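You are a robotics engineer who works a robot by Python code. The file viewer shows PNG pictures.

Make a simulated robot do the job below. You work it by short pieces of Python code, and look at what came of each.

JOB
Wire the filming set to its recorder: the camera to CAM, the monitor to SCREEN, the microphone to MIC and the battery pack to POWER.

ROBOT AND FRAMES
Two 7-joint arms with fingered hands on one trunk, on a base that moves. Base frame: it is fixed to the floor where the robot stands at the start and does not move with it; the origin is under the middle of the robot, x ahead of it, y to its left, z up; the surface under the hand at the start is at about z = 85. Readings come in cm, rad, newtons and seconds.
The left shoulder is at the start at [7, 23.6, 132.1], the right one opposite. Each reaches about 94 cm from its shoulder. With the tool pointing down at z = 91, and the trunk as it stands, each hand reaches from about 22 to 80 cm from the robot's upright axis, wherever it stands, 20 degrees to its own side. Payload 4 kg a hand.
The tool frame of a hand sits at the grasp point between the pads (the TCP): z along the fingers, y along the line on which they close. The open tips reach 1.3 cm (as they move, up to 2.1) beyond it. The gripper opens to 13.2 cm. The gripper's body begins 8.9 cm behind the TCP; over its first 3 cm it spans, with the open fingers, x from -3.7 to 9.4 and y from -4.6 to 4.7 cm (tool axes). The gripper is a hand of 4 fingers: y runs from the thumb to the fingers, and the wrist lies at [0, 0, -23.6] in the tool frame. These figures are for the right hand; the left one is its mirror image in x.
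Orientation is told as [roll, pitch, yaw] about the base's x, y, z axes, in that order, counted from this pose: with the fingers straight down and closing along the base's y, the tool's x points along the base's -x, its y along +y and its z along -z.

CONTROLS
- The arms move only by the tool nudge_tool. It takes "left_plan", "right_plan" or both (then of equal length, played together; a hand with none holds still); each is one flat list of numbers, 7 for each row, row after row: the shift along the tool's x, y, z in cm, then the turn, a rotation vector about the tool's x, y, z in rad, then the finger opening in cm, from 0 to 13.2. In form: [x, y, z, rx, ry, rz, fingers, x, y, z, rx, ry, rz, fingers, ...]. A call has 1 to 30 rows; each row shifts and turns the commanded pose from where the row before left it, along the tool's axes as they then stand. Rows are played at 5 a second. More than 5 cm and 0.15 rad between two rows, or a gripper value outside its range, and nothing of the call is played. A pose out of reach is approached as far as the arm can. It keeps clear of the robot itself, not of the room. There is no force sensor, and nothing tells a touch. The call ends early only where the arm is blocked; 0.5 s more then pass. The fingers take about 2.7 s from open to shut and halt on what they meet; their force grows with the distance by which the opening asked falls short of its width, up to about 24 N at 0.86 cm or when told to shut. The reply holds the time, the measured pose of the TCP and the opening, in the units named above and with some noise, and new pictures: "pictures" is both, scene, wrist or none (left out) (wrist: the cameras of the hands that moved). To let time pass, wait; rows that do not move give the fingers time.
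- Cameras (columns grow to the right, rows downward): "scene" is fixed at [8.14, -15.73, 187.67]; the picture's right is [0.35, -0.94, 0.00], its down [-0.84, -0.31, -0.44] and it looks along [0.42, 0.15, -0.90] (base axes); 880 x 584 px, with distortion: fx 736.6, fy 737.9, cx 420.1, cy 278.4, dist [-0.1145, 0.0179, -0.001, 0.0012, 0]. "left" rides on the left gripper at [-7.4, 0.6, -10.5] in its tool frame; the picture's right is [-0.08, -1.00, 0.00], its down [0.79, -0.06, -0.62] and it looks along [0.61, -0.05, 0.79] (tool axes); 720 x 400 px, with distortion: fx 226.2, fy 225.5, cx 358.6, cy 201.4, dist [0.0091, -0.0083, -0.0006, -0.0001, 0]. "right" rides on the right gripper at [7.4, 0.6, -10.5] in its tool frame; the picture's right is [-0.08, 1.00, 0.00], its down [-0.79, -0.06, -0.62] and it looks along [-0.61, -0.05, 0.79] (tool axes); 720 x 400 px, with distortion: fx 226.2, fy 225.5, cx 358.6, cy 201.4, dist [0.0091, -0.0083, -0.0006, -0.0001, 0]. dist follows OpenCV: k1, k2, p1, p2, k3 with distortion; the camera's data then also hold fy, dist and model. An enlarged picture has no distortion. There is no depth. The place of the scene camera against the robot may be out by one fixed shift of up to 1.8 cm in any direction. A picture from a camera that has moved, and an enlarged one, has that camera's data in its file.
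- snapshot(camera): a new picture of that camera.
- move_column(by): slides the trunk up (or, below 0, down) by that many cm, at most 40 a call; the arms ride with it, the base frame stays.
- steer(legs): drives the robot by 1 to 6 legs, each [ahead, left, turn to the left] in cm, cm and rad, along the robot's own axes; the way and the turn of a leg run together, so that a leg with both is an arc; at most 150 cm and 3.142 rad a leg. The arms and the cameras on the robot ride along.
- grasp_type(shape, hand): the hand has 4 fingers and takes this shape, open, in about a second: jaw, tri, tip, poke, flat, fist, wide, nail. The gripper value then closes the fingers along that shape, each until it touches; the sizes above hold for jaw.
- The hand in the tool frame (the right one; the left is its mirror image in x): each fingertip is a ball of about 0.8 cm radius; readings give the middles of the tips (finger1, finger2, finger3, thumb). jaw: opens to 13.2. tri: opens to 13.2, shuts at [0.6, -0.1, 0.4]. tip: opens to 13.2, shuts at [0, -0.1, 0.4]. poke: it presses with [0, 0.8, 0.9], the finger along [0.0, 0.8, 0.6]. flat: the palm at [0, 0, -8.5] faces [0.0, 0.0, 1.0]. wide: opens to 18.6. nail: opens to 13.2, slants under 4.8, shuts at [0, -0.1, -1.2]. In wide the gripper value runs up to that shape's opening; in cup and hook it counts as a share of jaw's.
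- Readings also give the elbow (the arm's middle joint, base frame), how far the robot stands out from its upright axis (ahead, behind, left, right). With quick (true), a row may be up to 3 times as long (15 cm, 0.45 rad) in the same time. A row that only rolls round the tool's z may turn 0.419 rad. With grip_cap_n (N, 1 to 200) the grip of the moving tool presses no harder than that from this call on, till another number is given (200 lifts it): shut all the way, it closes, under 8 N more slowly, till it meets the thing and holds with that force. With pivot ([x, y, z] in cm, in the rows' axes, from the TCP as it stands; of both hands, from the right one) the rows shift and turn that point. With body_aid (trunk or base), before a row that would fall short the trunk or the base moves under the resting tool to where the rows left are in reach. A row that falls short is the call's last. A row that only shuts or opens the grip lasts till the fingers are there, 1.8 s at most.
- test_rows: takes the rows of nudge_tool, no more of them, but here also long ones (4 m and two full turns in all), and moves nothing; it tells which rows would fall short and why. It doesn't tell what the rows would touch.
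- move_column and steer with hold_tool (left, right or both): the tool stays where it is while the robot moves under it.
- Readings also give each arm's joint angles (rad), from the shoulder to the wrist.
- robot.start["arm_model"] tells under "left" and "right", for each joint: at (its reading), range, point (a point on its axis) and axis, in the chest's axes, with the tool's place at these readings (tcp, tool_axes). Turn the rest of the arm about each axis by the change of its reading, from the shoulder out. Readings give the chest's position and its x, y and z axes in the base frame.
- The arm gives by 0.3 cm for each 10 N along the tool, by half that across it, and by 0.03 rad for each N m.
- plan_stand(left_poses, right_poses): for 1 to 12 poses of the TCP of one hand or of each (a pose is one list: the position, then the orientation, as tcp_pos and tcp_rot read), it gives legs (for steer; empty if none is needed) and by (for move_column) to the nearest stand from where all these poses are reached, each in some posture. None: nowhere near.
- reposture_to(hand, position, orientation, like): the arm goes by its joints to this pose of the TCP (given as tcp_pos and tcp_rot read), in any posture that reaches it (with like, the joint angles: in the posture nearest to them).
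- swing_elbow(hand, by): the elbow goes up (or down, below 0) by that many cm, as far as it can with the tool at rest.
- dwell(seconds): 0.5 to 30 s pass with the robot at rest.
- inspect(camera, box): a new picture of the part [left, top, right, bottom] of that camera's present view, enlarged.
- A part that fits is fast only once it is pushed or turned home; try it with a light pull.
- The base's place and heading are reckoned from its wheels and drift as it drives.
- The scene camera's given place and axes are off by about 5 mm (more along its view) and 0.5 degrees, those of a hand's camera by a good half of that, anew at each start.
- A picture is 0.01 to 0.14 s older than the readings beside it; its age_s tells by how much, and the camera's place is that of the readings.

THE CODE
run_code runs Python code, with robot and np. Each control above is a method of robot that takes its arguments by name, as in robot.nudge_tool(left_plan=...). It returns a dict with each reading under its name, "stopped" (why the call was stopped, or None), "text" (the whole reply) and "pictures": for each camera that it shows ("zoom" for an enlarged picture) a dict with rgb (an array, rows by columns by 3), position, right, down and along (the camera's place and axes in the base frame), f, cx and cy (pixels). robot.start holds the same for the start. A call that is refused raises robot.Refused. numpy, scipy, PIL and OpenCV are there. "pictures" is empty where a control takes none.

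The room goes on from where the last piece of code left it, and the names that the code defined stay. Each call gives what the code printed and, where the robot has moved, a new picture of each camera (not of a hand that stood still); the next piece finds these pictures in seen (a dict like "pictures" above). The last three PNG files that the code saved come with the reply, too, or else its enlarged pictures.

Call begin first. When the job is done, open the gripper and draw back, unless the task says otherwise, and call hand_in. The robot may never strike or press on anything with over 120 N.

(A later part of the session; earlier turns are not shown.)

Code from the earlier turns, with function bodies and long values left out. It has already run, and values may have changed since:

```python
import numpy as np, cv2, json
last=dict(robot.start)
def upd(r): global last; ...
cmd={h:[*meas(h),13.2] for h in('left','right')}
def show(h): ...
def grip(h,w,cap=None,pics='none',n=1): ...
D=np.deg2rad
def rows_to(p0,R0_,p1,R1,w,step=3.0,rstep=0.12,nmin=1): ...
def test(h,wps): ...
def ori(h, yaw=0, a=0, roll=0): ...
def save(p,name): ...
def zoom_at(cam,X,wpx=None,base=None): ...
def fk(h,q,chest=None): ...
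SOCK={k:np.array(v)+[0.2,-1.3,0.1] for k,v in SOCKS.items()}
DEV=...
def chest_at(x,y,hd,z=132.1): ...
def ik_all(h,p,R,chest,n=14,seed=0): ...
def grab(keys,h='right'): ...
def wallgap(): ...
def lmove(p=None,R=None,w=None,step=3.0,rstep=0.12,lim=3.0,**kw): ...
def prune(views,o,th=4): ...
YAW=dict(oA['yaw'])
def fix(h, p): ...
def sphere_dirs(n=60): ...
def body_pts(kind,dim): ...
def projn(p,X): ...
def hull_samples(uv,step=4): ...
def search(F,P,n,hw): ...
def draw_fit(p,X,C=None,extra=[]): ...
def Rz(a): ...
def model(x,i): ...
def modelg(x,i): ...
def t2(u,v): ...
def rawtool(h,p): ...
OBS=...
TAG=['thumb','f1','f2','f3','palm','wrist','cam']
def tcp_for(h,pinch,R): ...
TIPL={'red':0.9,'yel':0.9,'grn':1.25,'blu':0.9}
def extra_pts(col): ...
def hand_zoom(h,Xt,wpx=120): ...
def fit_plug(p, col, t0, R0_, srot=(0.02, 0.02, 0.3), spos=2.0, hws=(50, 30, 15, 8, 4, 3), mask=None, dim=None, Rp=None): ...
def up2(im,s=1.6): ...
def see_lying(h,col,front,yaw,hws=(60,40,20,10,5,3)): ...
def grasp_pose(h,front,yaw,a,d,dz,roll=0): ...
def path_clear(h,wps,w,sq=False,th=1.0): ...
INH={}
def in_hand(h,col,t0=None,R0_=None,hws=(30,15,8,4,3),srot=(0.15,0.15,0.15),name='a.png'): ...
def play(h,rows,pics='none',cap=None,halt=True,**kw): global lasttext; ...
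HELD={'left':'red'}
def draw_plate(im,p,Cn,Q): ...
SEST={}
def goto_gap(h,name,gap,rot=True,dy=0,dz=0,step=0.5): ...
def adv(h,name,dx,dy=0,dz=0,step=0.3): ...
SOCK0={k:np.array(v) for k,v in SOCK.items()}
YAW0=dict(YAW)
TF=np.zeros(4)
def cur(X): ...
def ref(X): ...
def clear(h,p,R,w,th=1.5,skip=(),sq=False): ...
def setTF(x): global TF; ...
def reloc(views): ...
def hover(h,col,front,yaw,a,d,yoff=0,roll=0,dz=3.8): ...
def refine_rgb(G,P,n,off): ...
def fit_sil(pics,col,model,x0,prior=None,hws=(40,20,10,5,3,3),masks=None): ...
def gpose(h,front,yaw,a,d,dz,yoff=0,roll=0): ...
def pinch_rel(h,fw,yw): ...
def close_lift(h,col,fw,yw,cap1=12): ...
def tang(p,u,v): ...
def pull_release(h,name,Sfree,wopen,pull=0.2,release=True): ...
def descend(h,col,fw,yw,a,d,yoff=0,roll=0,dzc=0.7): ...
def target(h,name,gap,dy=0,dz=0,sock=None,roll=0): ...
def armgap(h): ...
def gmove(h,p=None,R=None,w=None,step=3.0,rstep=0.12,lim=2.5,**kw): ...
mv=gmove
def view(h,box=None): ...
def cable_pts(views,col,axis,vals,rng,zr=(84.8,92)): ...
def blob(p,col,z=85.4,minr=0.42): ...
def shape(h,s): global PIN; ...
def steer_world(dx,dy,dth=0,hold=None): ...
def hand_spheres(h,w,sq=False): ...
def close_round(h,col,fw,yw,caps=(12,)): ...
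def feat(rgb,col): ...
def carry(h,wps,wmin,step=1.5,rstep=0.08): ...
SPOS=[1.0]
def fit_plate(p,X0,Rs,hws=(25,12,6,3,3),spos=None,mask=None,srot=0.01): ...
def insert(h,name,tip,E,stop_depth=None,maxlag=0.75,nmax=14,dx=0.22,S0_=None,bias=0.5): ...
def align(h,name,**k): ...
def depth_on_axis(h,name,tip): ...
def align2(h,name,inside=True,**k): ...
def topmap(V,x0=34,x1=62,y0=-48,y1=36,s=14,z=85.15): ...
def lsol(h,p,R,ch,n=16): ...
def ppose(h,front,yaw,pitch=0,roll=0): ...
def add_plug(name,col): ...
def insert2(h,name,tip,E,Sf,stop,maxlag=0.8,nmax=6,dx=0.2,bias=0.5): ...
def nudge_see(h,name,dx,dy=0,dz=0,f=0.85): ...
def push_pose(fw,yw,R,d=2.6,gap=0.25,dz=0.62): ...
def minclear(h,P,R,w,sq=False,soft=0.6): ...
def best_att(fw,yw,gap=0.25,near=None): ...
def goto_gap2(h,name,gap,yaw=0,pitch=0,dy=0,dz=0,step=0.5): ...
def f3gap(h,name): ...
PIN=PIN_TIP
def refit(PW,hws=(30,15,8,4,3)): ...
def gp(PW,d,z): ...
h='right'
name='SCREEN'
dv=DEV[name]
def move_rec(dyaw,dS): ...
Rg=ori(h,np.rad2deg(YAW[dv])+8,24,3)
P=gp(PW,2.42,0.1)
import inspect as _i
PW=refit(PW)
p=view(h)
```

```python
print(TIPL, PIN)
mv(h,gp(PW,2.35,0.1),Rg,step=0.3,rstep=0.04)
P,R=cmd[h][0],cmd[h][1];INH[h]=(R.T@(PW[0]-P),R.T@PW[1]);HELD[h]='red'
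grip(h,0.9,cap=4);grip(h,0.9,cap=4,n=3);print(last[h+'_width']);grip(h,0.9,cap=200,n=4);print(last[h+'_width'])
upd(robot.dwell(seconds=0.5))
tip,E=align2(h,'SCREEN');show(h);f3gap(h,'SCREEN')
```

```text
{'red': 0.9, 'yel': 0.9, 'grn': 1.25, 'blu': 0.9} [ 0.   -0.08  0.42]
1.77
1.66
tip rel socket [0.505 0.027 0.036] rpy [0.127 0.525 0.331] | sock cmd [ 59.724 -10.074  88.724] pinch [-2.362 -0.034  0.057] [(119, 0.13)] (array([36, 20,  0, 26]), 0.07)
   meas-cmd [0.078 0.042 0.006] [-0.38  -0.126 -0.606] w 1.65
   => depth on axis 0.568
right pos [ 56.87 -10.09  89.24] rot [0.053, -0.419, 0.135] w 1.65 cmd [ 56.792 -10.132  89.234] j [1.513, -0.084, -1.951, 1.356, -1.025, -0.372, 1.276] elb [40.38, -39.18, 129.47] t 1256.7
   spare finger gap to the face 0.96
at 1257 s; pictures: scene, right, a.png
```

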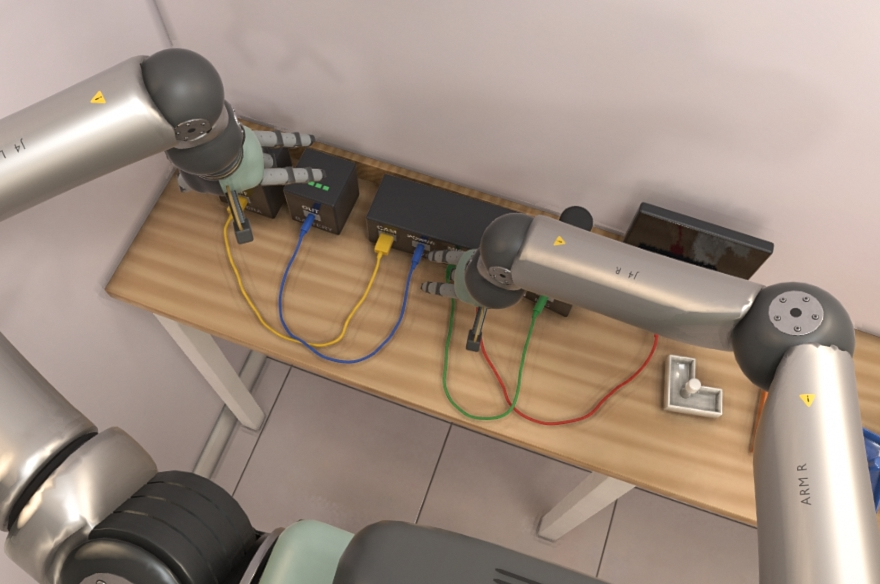

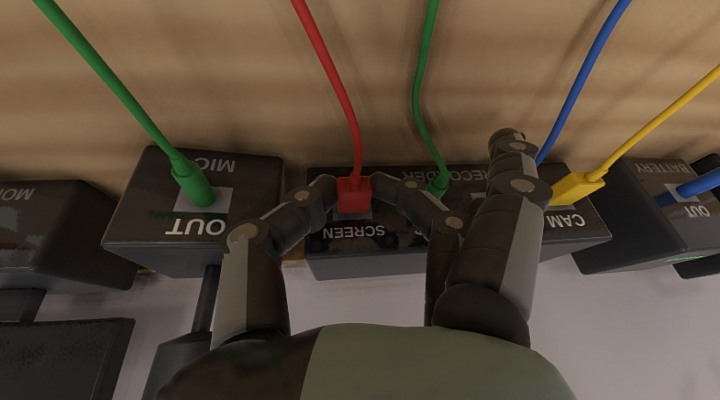

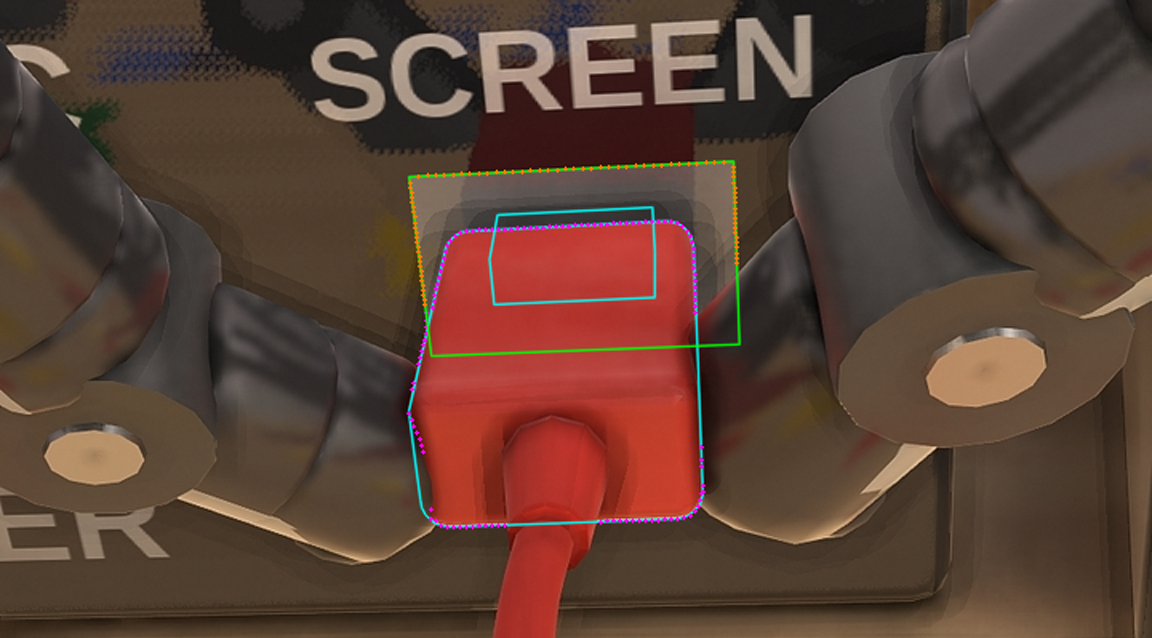

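```python
Sf=SEST[h,'SCREEN'].copy()
tip,E=insert2(h,'SCREEN',tip,E,Sf,0.85,maxlag=0.95,nmax=4,bias=0.0);f3gap(h,'SCREEN')
```

```text
step 0.2 0.01 -0.02 lag before 0.0
tip rel socket [0.505 0.024 0.039] rpy [-0.034  0.278 -0.244] | sock cmd [ 59.896 -10.082  88.711] pinch [-2.332 -0.041  0.062] [(119, 0.14)] (array([36, 20,  0, 24]), 0.08)
   meas-cmd [-0.091  0.047  0.025] [-0.421  0.171 -0.505] w 1.65
   => depth on axis 0.575
step 0.2 -0.01 -0.01 lag before 0.16
tip rel socket [0.514 0.026 0.04 ] rpy [ 0.158 -0.919 -0.649] | sock cmd [ 60.064 -10.113  88.772] pinch [-2.308 -0.039  0.058] [(122, 0.16)] (array([36, 21,  0, 25]), 0.09)
   meas-cmd [-0.202  0.15   0.024] [-0.163  0.307 -0.284] w 1.65
   => depth on axis 0.586
step 0.2 -0.02 0.03 lag before 0.33
tip rel socket [0.507 0.027 0.045] rpy [ 0.095 -0.697 -0.506] | sock cmd [ 60.243 -10.125  88.791] pinch [-2.28  -0.035  0.054] [(127, 0.19)] (array([36, 21,  0, 24]), 0.08)
   meas-cmd [-0.372  0.156  0.012] [-0.205  0.604 -0.183] w 1.65
   => depth on axis 0.588
step 0.2 -0.02 0.02 lag before 0.5
tip rel socket [0.518 0.029 0.043] rpy [ 0.115 -0.629 -0.298] | sock cmd [ 60.423 -10.125  88.807] pinch [-2.27  -0.037  0.059] [(132, 0.16)] (array([36, 19,  0, 20]), 0.09)
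   meas-cmd [-0.552  0.147 -0.002] [-0.205  0.604 -0.183] w 1.65
   => depth on axis 0.594
lag [ 0.684 -0.068  0.09 ]
   spare finger gap to the face 0.85
at 1260 s; pictures: scene, a.png
```

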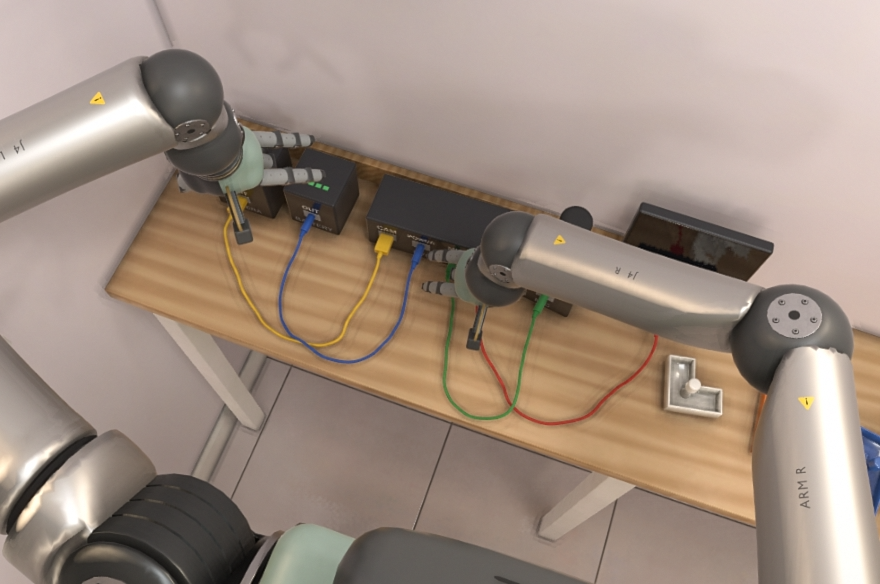

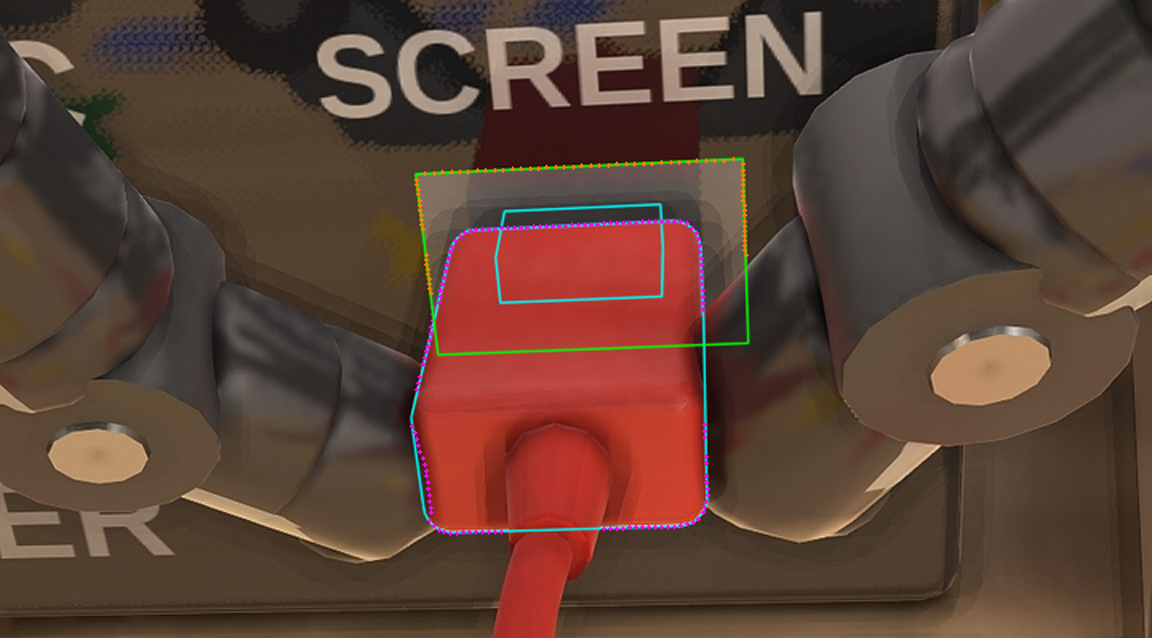

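```python
def absx(): return SEST[h,'SCREEN'][0]+last[h+'_tcp_pos'][0]-cmd[h][0][0]
for i in range(4):
    tip,E=insert2(h,'SCREEN',tip,E,Sf,0.85,maxlag=1.15,nmax=1,dx=0.12,bias=0.5)
    print('ABS',absx())
    if tip[0]>0.85 or absx()>60.05: break
f3gap(h,'SCREEN')
```

```text
step 0.12 -0.01 0.0 lag before 0.68
tip rel socket [0.566 0.039 0.028] rpy [ 0.209 -0.733 -0.151] | sock cmd [ 60.502 -10.141  88.819] pinch [-2.277 -0.03   0.073] [(134, 0.15)] (array([36, 22,  0, 25]), 0.07)
   meas-cmd [-0.532 -0.027  0.064] [-0.581  0.653 -0.445] w 1.65
   => depth on axis 0.610
lag [ 0.795 -0.083  0.086]
ABS 59.92585627528344
step 0.12 -0.0 0.01 lag before 0.8
tip rel socket [0.56  0.038 0.031] rpy [ 0.247 -0.697 -0.288] | sock cmd [ 60.608 -10.153  88.832] pinch [-2.257 -0.027  0.063] [(132, 0.14)] (array([36, 21,  0, 24]), 0.1)
   meas-cmd [-0.453  0.055  0.026] [-0.581  0.653 -0.445] w 1.65
   => depth on axis 0.610
lag [ 0.896 -0.098  0.101]
ABS 60.10638843730901
   spare finger gap to the face 0.82
at 1262 s; pictures: scene, right, a.png
```

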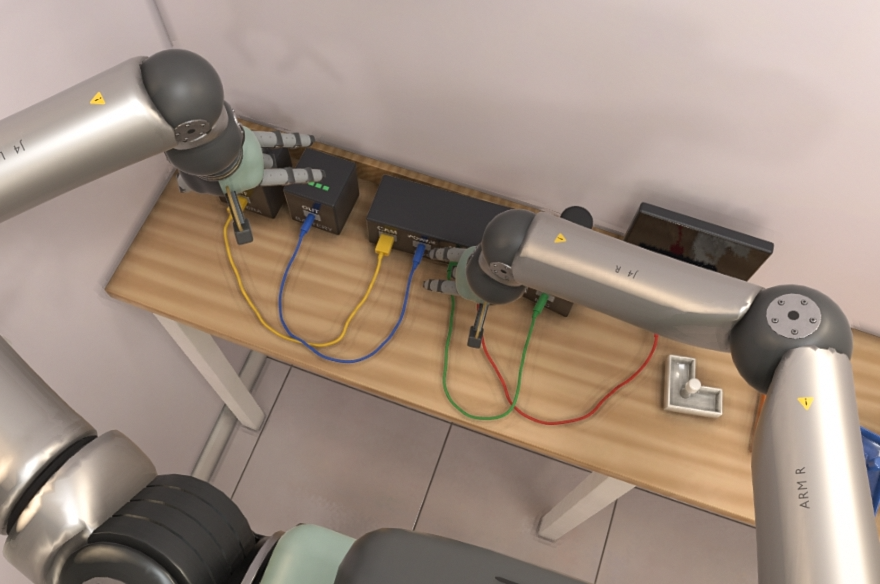

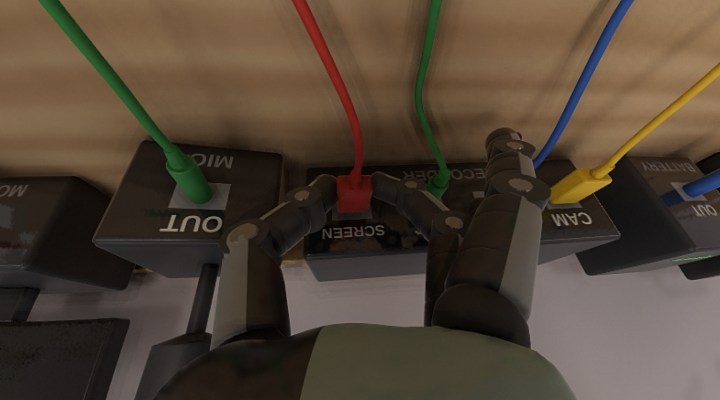

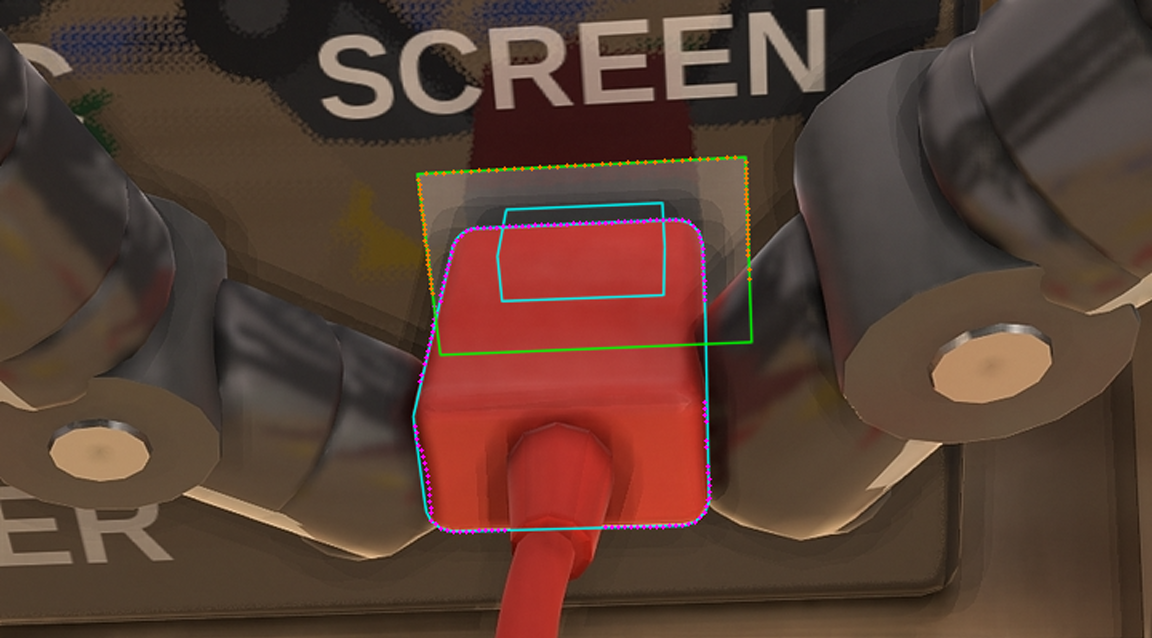

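```python
tip,E=nudge_see(h,'SCREEN',-0.3);print('ABS',absx())
tip,E=nudge_see(h,'SCREEN',-0.25);print('ABS',absx())
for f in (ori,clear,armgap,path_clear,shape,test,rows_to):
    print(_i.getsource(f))
for k,v in OBS.items(): print(k,v)
print(last['right_fingertips'],last['left_fingertips'],cmd['left'],last['left_joint angles'])
```

```text
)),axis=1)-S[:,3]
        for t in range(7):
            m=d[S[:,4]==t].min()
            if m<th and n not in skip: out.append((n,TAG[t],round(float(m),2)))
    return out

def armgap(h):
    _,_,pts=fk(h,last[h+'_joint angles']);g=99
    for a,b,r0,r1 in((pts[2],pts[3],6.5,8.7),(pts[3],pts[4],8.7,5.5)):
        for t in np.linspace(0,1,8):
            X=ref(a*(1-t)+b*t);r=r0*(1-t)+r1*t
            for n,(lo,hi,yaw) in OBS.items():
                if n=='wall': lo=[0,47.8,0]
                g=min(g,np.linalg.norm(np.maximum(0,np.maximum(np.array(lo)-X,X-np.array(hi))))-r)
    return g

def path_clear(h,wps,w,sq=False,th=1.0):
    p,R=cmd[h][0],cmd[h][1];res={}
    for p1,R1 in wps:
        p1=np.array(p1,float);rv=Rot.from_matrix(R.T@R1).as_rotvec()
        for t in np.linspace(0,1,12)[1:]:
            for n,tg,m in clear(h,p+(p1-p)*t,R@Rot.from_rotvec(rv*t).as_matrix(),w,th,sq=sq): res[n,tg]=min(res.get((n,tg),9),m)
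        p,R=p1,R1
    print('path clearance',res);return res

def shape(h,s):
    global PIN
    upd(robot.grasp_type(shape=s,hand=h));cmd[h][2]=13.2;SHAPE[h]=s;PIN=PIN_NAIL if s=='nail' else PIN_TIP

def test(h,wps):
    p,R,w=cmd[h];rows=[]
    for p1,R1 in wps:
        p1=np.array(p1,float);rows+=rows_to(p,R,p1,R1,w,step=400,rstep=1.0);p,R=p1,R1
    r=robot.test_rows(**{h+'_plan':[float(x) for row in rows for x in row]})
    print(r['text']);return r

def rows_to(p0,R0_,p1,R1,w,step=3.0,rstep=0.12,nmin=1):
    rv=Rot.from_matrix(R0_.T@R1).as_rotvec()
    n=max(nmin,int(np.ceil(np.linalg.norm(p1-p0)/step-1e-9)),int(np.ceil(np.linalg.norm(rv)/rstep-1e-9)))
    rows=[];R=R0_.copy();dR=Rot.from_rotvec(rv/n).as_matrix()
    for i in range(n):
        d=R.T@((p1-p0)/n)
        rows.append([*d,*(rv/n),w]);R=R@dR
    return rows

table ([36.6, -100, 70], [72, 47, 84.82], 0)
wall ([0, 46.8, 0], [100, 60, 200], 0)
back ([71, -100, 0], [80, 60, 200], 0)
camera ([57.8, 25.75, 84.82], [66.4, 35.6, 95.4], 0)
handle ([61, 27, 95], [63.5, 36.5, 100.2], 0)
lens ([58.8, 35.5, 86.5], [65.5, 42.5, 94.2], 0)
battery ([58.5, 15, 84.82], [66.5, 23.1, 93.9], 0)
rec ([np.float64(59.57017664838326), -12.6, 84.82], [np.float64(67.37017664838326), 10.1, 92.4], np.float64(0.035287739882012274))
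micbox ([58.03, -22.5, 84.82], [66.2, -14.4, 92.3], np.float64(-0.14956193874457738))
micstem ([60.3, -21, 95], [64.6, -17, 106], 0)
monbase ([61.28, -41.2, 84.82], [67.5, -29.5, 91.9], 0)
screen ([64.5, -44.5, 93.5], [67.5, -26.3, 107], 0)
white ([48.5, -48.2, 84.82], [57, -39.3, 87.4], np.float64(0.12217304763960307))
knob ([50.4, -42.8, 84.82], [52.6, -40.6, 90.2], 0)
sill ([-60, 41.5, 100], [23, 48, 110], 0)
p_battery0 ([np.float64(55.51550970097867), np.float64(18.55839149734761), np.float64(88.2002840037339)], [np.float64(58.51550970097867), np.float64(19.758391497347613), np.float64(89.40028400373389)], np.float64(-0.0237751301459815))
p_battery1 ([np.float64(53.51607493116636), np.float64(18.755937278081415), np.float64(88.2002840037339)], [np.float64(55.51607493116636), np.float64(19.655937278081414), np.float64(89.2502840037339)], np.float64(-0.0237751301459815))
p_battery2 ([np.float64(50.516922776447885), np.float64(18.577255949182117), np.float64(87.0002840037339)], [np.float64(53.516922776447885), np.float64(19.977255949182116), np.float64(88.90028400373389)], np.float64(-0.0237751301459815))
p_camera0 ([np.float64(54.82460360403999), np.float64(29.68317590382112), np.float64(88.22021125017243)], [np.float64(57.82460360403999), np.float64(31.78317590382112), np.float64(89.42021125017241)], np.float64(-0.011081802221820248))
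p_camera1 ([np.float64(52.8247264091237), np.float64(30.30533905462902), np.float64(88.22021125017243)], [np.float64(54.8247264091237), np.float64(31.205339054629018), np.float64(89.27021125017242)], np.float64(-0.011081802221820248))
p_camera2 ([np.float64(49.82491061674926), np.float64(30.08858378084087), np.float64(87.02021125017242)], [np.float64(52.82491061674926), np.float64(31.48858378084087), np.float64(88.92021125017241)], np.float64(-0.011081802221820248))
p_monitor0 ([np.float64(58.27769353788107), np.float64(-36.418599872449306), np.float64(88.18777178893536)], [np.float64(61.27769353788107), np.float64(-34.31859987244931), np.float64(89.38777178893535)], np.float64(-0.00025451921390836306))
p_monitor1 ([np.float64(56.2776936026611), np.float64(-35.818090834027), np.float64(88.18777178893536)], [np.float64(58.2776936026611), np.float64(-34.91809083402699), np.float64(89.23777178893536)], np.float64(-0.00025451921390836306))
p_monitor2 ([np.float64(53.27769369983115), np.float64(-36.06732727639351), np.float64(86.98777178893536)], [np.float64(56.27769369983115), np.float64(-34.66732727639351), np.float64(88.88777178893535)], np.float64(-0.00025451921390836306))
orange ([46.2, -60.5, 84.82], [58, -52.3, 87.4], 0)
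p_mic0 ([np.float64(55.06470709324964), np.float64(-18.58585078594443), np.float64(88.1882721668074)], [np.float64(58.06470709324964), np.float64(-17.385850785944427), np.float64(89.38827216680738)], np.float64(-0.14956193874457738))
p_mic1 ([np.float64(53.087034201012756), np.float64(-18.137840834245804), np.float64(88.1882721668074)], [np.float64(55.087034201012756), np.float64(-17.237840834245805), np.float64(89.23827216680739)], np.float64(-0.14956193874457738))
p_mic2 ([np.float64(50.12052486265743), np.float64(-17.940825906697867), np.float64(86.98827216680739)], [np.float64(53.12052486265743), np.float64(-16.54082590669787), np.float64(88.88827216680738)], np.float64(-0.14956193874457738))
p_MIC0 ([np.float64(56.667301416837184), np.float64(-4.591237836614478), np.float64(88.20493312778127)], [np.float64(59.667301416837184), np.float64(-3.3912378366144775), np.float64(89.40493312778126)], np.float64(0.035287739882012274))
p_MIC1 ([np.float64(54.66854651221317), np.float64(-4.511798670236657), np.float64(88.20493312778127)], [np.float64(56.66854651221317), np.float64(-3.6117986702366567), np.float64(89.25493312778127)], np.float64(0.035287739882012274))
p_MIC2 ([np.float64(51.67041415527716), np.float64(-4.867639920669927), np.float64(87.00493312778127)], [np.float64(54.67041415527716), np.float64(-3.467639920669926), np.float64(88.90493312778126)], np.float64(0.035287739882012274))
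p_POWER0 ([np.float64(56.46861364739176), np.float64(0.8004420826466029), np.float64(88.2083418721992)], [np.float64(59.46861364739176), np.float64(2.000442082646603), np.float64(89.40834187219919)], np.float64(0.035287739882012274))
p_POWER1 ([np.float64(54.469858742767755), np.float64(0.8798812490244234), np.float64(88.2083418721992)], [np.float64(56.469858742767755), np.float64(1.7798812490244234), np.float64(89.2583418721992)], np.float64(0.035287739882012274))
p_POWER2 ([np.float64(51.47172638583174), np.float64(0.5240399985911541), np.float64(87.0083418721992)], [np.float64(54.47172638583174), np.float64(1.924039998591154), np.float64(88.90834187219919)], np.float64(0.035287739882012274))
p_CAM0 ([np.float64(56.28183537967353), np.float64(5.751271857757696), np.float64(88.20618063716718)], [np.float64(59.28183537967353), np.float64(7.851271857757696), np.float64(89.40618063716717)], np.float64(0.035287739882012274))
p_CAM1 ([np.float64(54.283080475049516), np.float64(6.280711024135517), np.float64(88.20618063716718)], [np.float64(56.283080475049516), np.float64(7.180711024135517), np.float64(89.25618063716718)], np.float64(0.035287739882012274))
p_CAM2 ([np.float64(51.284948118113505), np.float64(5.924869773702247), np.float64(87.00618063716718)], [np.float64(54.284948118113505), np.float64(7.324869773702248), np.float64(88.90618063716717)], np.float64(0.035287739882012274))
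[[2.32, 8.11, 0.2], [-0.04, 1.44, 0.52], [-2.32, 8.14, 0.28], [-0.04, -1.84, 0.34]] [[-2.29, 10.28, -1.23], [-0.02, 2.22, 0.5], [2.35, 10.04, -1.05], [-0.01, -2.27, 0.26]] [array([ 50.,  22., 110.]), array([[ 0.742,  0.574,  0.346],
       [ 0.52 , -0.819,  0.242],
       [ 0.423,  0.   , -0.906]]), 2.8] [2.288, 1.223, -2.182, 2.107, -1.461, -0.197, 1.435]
at 1264 s; pictures: scene, a.png
```

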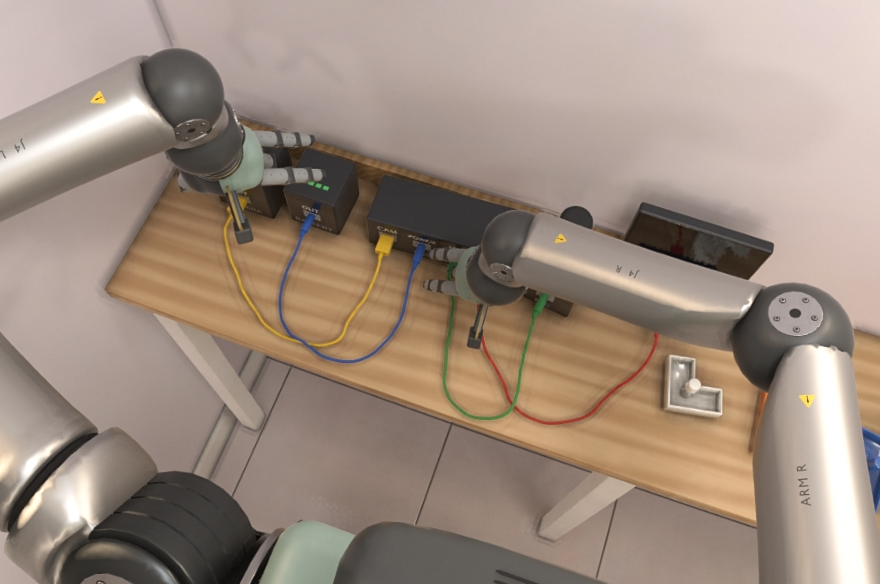

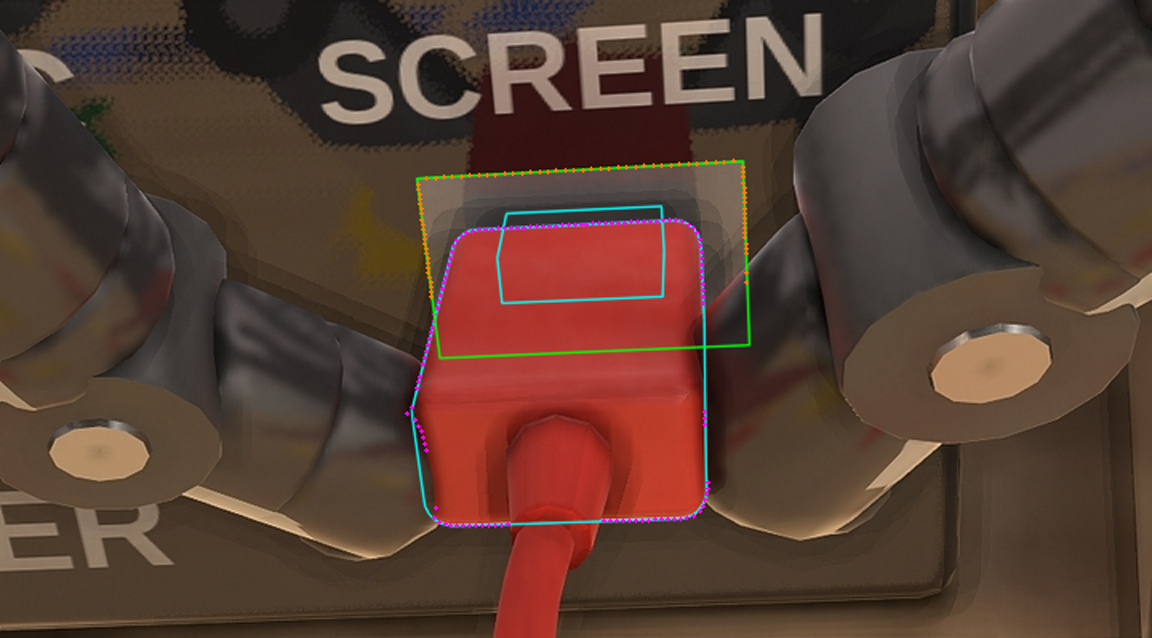

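```python
print(tip,E,SEST[h,'SCREEN'],absx(),np.array(last[h+'_tcp_pos'])-cmd[h][0])
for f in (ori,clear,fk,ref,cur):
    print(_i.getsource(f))
print(TAG,TF)
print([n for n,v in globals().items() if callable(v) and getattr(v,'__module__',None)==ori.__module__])
```

```text
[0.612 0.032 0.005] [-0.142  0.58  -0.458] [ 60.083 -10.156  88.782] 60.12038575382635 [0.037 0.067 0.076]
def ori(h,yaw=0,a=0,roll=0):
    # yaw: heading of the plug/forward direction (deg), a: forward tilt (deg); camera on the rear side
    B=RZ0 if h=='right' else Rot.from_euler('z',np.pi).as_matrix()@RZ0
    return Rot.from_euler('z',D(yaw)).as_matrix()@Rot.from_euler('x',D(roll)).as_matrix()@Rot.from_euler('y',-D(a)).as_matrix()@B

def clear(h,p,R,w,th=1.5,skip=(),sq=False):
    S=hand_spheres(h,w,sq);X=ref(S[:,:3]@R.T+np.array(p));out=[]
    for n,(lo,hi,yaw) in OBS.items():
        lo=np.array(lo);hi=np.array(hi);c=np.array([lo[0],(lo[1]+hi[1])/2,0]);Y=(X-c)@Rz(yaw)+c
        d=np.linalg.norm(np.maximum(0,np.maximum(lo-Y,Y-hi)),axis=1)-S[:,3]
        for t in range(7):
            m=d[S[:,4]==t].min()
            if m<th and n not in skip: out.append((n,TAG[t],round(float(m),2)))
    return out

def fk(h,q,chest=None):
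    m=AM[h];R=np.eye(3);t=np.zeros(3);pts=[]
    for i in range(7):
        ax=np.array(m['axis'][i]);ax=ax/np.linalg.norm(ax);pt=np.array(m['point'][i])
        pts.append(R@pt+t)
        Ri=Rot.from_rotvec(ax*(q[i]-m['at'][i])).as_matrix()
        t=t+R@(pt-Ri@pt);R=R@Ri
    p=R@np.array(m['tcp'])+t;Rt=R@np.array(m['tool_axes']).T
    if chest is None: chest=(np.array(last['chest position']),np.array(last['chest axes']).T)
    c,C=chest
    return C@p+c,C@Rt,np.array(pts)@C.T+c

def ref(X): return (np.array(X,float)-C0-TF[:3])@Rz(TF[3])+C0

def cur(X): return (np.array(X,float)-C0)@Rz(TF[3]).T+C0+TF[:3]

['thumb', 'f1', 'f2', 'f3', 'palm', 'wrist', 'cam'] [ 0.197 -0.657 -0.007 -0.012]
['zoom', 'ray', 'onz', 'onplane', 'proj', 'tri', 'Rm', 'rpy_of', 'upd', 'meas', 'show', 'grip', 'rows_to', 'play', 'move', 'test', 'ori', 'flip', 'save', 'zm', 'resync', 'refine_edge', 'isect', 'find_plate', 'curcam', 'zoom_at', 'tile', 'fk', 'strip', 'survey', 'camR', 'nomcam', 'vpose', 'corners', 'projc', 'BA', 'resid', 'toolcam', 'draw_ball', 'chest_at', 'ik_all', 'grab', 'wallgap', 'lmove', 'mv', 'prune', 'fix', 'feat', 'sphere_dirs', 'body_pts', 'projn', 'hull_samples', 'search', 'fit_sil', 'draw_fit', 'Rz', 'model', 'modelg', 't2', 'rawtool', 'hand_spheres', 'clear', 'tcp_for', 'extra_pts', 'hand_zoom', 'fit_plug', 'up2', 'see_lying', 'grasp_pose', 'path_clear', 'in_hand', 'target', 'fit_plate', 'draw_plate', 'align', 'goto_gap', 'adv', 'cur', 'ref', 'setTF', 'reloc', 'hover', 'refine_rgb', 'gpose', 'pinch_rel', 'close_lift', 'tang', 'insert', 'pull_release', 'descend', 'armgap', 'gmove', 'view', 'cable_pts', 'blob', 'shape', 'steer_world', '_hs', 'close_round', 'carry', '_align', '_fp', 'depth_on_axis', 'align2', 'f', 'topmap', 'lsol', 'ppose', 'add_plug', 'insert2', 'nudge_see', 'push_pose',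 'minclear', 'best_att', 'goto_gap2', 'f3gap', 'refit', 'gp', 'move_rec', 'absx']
at 1264 s; pictures: none, as the robot has not moved
```

```python
def wsph(hh,p,R,w,sq=False):
    S=hand_spheres(hh,w,sq);return S[:,:3]@R.T+np.array(p),S[:,3],S[:,4]
XR,rR,tR=wsph('right',cmd['right'][0],cmd['right'][1],1.65,True)
def jaw_sph():
    pts=[]
    for x in(-2.3,0,2.3):
        for y,z,r in((0.8,0.5,0.85),(2.3,-1.5,1.1),(3.6,-3.5,1.3),(3.8,-6,1.3),(3.4,-8.5,1.4)): pts.append([x,y,z,r])
    for y,z,r in((-1,0.4,0.85),(-2.5,-1.5,1.1),(-3.8,-3.5,1.3),(-4,-6,1.4),(-3.6,-8.5,1.5)): pts.append([0,y,z,r])
    pts+=[[0,0,-11.5,5.6],[0,0,-16,4.6],[0,0,-20,4.8],[0,0,-23.6,5.5],[-7.4,0.6,-11.2,2.2],[-5,0.6,-12.5,1.6]]
    return np.array(pts)
JS=jaw_sph()
def hh_gap(p,R):
    X=JS[:,:3]@R.T+p
    return (np.linalg.norm(X[:,None]-XR[None],axis=2)-JS[:,3][:,None]-rR[None]).min()
print('rec top centre cur',cur([63.6,-3,92.4]))
for yaw in(0,-30,-60,-90):
  for a,roll in((12,0),(12,-12),(20,0),(20,-15)):
    R=ori('left',yaw,a,roll);print(yaw,a,roll,'z',R[:,2],[round(hh_gap(np.array([64,y,93.7]),R),1) for y in(-6,-4,-2,0)],'maxx',(JS[:,:3]@R.T+[64,0,0])[:,0].__add__(JS[:,3]).max().round(1))
```

```text
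rec top centre cur [63.76  -3.725 92.393]
0 12 0 z [ 0.208  0.    -0.978] [np.float64(-1.6), np.float64(0.2), np.float64(2.1), np.float64(2.5)] maxx 67.2
0 12 -12 z [ 0.208 -0.203 -0.957] [np.float64(0.1), np.float64(2.0), np.float64(2.5), np.float64(2.8)] maxx 67.2
0 20 0 z [ 0.342  0.    -0.94 ] [np.float64(-2.1), np.float64(-0.1), np.float64(1.8), np.float64(2.0)] maxx 67.2
0 20 -15 z [ 0.342 -0.243 -0.908] [np.float64(-0.0), np.float64(2.0), np.float64(2.1), np.float64(2.6)] maxx 67.2
-30 12 0 z [ 0.18  -0.104 -0.978] [np.float64(1.3), np.float64(1.0), np.float64(1.3), np.float64(2.2)] maxx 67.5
-30 12 -12 z [ 0.078 -0.28  -0.957] [np.float64(1.7), np.float64(1.6), np.float64(2.1), np.float64(3.0)] maxx 68.7
-30 20 0 z [ 0.296 -0.171 -0.94 ] [np.float64(0.5), np.float64(0.5), np.float64(0.9), np.float64(1.9)] maxx 66.5
-30 20 -15 z [ 0.175 -0.382 -0.908] [np.float64(1.3), np.float64(1.2), np.float64(1.8), np.float64(2.8)] maxx 67.6
-60 12 0 z [ 0.104 -0.18  -0.978] [np.float64(0.8), np.float64(1.2), np.float64(2.3), np.float64(3.3)] maxx 68.4
-60 12 -12 z [-0.072 -0.282 -0.957] [np.float64(1.6), np.float64(2.2), np.float64(3.0), np.float64(4.1)] maxx 71.2
-60 20 0 z [ 0.171 -0.296 -0.94 ] [np.float64(0.4), np.float64(1.0), np.float64(2.2), np.float64(3.3)] maxx 68.0
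-60 20 -15 z [-0.04  -0.418 -0.908] [np.float64(1.4), np.float64(2.1), np.float64(2.8), np.float64(3.9)] maxx 70.4
-90 12 0 z [ 0.    -0.208 -0.978] [np.float64(1.9), np.float64(2.0), np.float64(2.4), np.float64(3.3)] maxx 69.6
-90 12 -12 z [-0.203 -0.208 -0.957] [np.float64(2.8), np.float64(3.1), np.float64(3.4), np.float64(3.9)] maxx 74.3
-90 20 0 z [ 0.    -0.342 -0.94 ] [np.float64(1.8), np.float64(2.1), np.float64(2.7), np.float64(3.5)] maxx 69.6
-90 20 -15 z [-0.243 -0.342 -0.908] [np.float64(2.9), np.float64(3.4), np.float64(3.8), np.float64(4.3)] maxx 75.2
at 1264 s; pictures: none, as the robot has not moved
```

```python
hl='left'
for yaw,a,roll in((0,14,-15),(-30,18,-10),(-60,20,0)):
    R=ori('left',yaw,a,roll);print('---',yaw,a,roll)
    test('left',[((56,14,110),R),((63.8,3,103),R),((64,-1,97),R),((64,-1,93),R)])
```

```text
--- 0 14 -15
every row is in reach
left fingertips at the last pose, as now bent (base frame): [[61.5, -10.5, 96.3], [64.1, -3.0, 93.2], [66.0, -10.0, 97.1], [64.1, 1.4, 92.2]]
--- -30 18 -10
every row is in reach
left fingertips at the last pose, as now bent (base frame): [[56.8, -8.2, 95.3], [63.0, -2.8, 93.0], [60.9, -10.0, 96.4], [65.2, 1.1, 92.4]]
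--- -60 20 0
every row is in reach
left fingertips at the last pose, as now bent (base frame): [[53.8, -3.7, 93.4], [62.2, -2.0, 92.6], [56.3, -7.3, 94.8], [66.0, 0.3, 92.8]]
at 1264 s; pictures: scene
```

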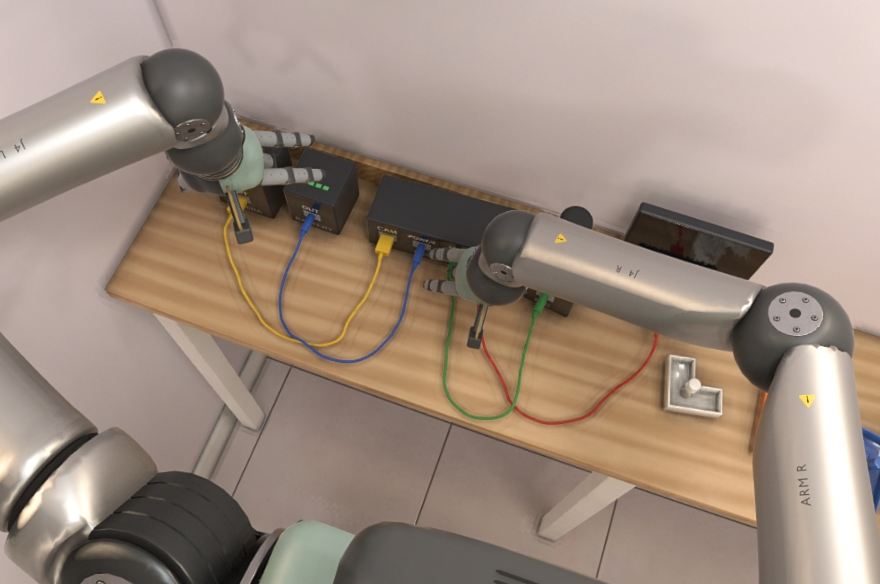

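```python
PW=(cmd[h][0]+cmd[h][1]@INH[h][0],cmd[h][1]@INH[h][1])
grip(h,2.7);upd(robot.dwell(seconds=0.5));PW=refit(PW);print('PW',PW[0],'meas-cmd',np.array(last[h+'_tcp_pos'])-cmd[h][0])
XR,rR,tR=wsph('right',cmd['right'][0],cmd['right'][1],1.65,True)
XR2,rR2,_=wsph('right',cmd['right'][0],cmd['right'][1],2.7,False);XR=np.vstack([XR,XR2]);rR=np.r_[rR,rR2]
RL=ori('left',-30,6,-4)
print([round(hh_gap(np.array([64.2,y,93.7]),RL),1) for y in(-4,-2,-1,0,1,2)],'maxx',((JS[:,:3]@RL.T+[64.2,0,0])[:,0]+JS[:,3]).max())
test('left',[((56,14,110),RL),((64,5,103),RL),((64.2,0,97),RL),((64.2,0,93),RL)])
shape('left','jaw');grip('left',0.0,cap=200,n=3);grip('left',0.0,n=3);show('left');print(last['left_fingertips'],last['chest position'])
mv('left',(56,14,110),RL);show('left');show('right');print(last['chest position'])
```

```text
pinch in plug [-2.25   0.054  0.131] plug rpy [0.028 0.667 1.285] [(156, 0.17)]
PW [ 59.71  -10.202  88.73 ] meas-cmd [0.177 0.147 0.116]
[np.float64(1.7), np.float64(1.9), np.float64(2.1), np.float64(2.4), np.float64(2.8), np.float64(3.2)] maxx 69.15787295477686
every row is in reach
left fingertips at the last pose, as now bent (base frame): [[57.0, -7.4, 94.7], [63.1, -1.7, 92.7], [61.2, -9.4, 95.0], [65.4, 2.2, 92.6]]
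left pos [ 50.    22.19 110.19] rot [-0.001, 0.429, -2.528] w 0.0 cmd [ 50.  22. 110.] j [2.288, 1.218, -2.18, 2.108, -1.463, -0.195, 1.44] elb [18.48, 33.33, 140.45] t 1275.2
[[-2.34, -0.74, -0.06], [0.08, 0.94, 0.53], [2.24, -0.8, -0.05], [-0.02, -0.18, 0.02]] [-0.3, -21.35, 132.24]
left pos [ 56.12  14.23 110.01] rot [0.075, 0.101, 2.624] w 0.0 cmd [ 56.  14. 110.] j [2.171, 0.904, -2.19, 1.602, -1.314, 0.412, 0.138] elb [26.93, 27.16, 143.63] t 1283.5
right pos [ 57.46 -10.01  89.38] rot [0.055, -0.419, 0.137] w 2.81 cmd [ 57.283 -10.167  89.274] j [1.532, -0.089, -1.962, 1.351, -1.018, -0.347, 1.279] elb [40.46, -39.36, 129.45] t 1283.5
[-0.17, -21.41, 131.88]
at 1284 s; pictures: scene, right, left, a.png
```

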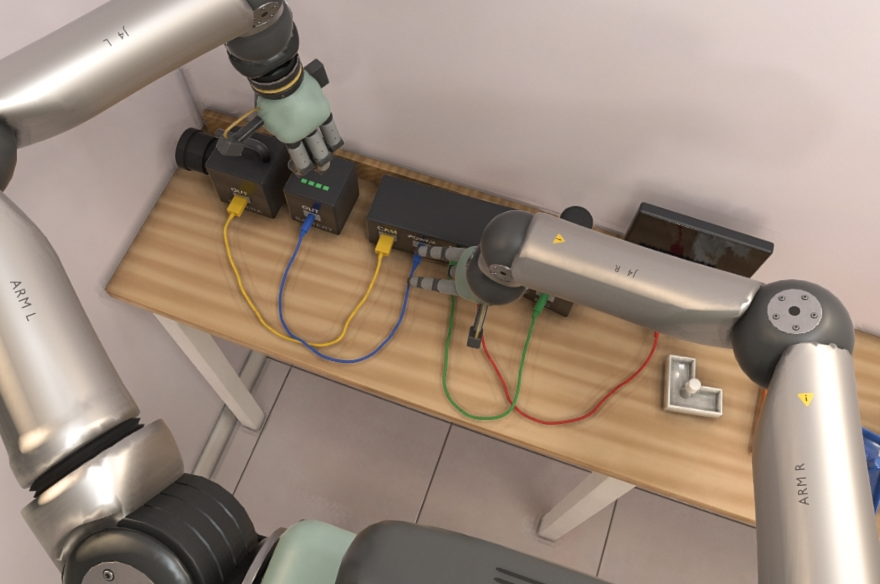

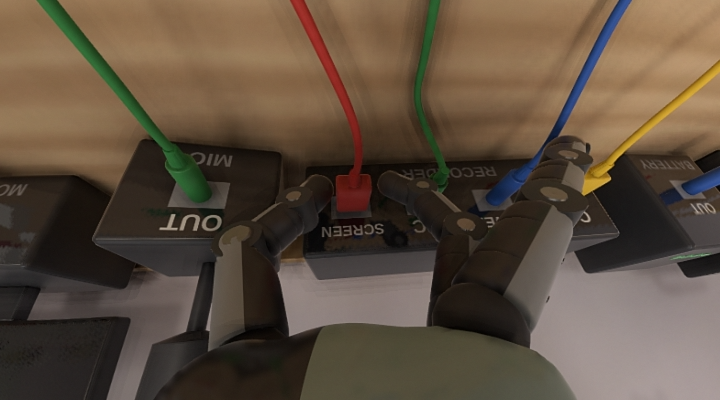

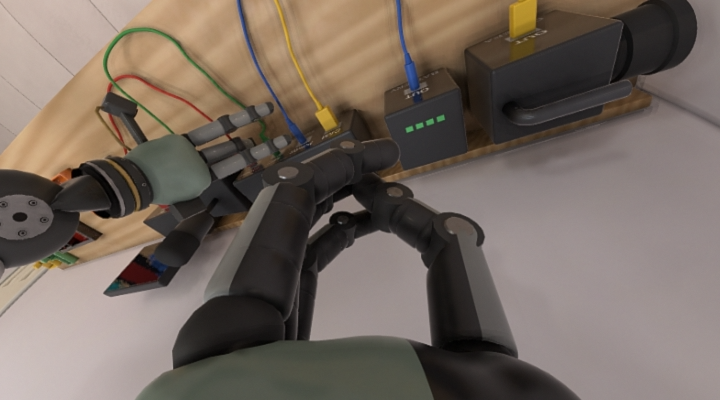

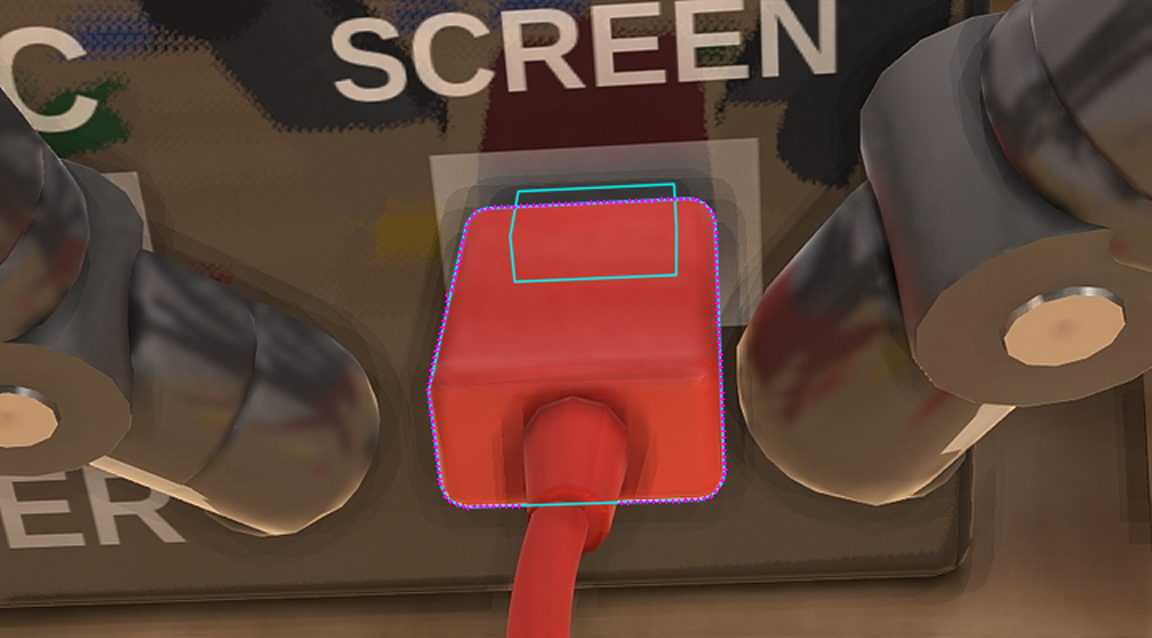

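```python
grip('left',1.0,n=3);upd(robot.dwell(seconds=0.5));print(last['left_fingertips'])
mv('left',(63.5,6,103),RL);show('left')
mv('left',(64.0,0.5,98),RL,step=1.5);show('left')
mv('left',(64.0,0.0,95.7),RL,step=1.0);upd(robot.dwell(seconds=0.5));show('left');show('right')
p=zoom_at('scene',[62,-2,93],240); save(p['rgb'],'v2.png')
```

```text
[[-2.3, 1.29, 0.54], [-0.04, 1.29, 0.45], [2.33, 1.24, 0.53], [0.01, -1.39, 0.36]]
left pos [ 63.49   6.19 103.06] rot [0.076, 0.102, 2.627] w 0.94 cmd [ 63.5   6.  103. ] j [1.922, 0.627, -2.14, 1.34, -1.161, 0.405, 0.215] elb [34.94, 19.72, 140.34] t 1290.2
left pos [63.96  0.8  97.95] rot [0.075, 0.1, 2.625] w 0.94 cmd [64.   0.5 98. ] j [1.812, 0.525, -2.122, 1.314, -1.077, 0.344, 0.314] elb [37.36, 17.18, 137.74] t 1294.1
left pos [63.92  0.16 95.84] rot [0.074, 0.103, 2.626] w 0.94 cmd [64.   0.  95.7] j [1.766, 0.511, -2.119, 1.302, -1.047, 0.318, 0.321] elb [37.44, 16.28, 136.5] t 1296.7
right pos [57.29 -9.99 89.36] rot [0.053, -0.419, 0.139] w 2.81 cmd [ 57.283 -10.167  89.274] j [1.531, -0.091, -1.963, 1.349, -1.016, -0.349, 1.279] elb [40.58, -39.48, 129.67] t 1296.7
at 1297 s; pictures: scene, left, v2.png
```

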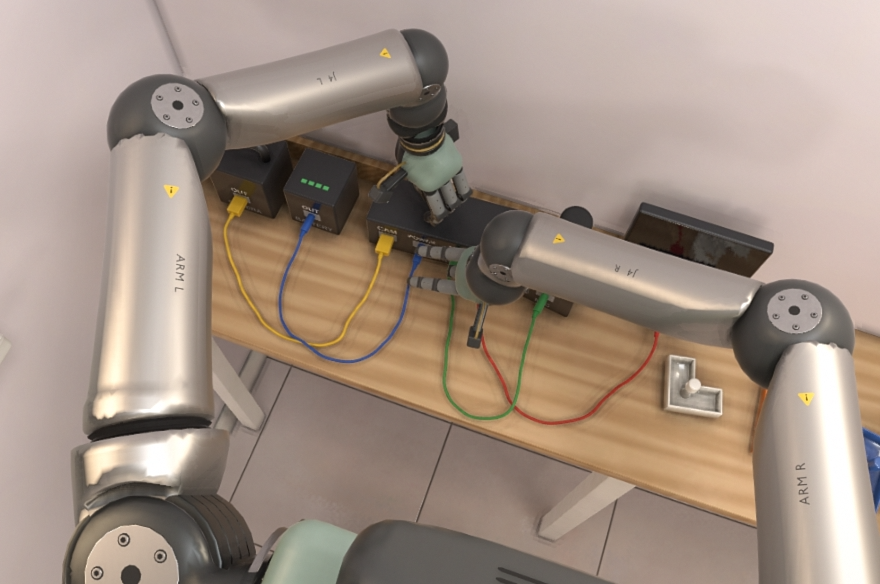

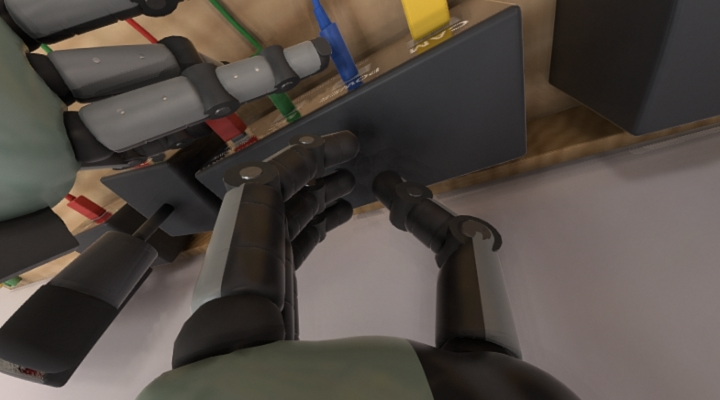

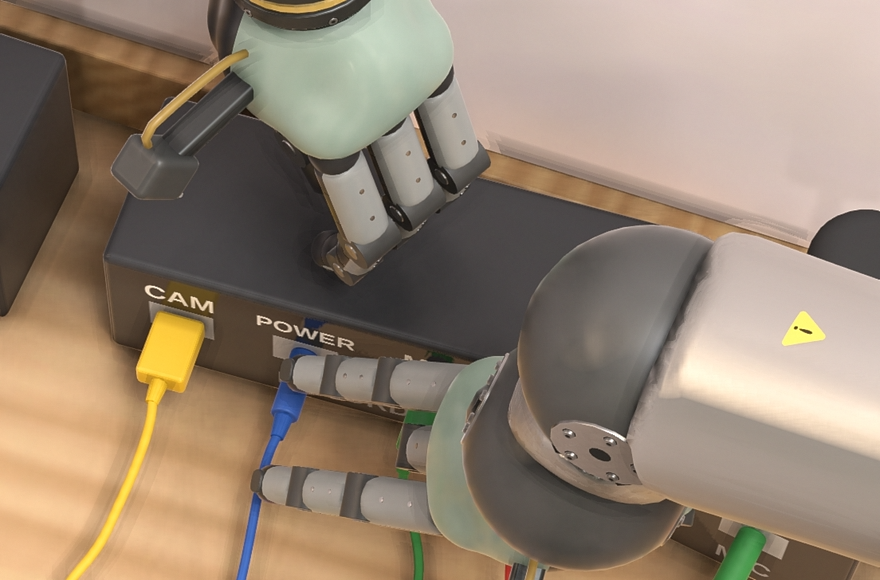

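```python
def lagof(hh,n=4):
    v=[]
    for i in range(n):
        upd(robot.dwell(seconds=0.5));v.append(np.array(last[hh+'_tcp_pos'])-cmd[hh][0])
    return np.mean(v,0)
print(hh_gap(np.array([64.4,-2.3,93.6]),RL))
r=test('left',[((64.4,-2.3,95.7),RL),((64.4,-2.3,92.9),RL)])
if 'every row' in r['text']:
    mv('left',(64.4,-2.3,95.0),RL,step=0.8)
    L0=lagof('left');print('free',L0)
    for z in(94.4,94.1,93.8,93.55,93.3,93.1):
        mv('left',(64.4,-2.3,z),RL,step=0.3);L=lagof('left',2)-L0;print(z,L,last['left_fingertips'],last['left_width'])
        if L[2]>0.38: break
```

```text
2.0387945150749207
every row is in reach
left fingertips at the last pose, as now bent (base frame): [[61.8, -2.1, 92.3], [63.8, -3.2, 92.6], [65.8, -4.3, 92.8], [65.1, -0.9, 92.5]]
free [0.09  0.275 0.07 ]
94.4 [-0.105 -0.    -0.025] [[-2.3, 1.29, 0.54], [-0.04, 1.29, 0.45], [2.33, 1.24, 0.53], [0.01, -1.39, 0.36]] 0.94
94.1 [ 0.085 -0.005  0.015] [[-2.3, 1.29, 0.54], [-0.04, 1.29, 0.45], [2.33, 1.24, 0.53], [0.01, -1.39, 0.36]] 0.94
93.8 [-0.01   0.03   0.215] [[-2.28, 1.22, 0.51], [-0.04, 1.29, 0.45], [2.33, 1.24, 0.53], [0.0, -1.43, 0.27]] 0.96
93.55 [-0.03  -0.     0.465] [[-2.28, 1.22, 0.51], [-0.04, 1.29, 0.45], [2.33, 1.24, 0.53], [0.0, -1.43, 0.27]] 1.0
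at 1308 s; pictures: scene, left
```

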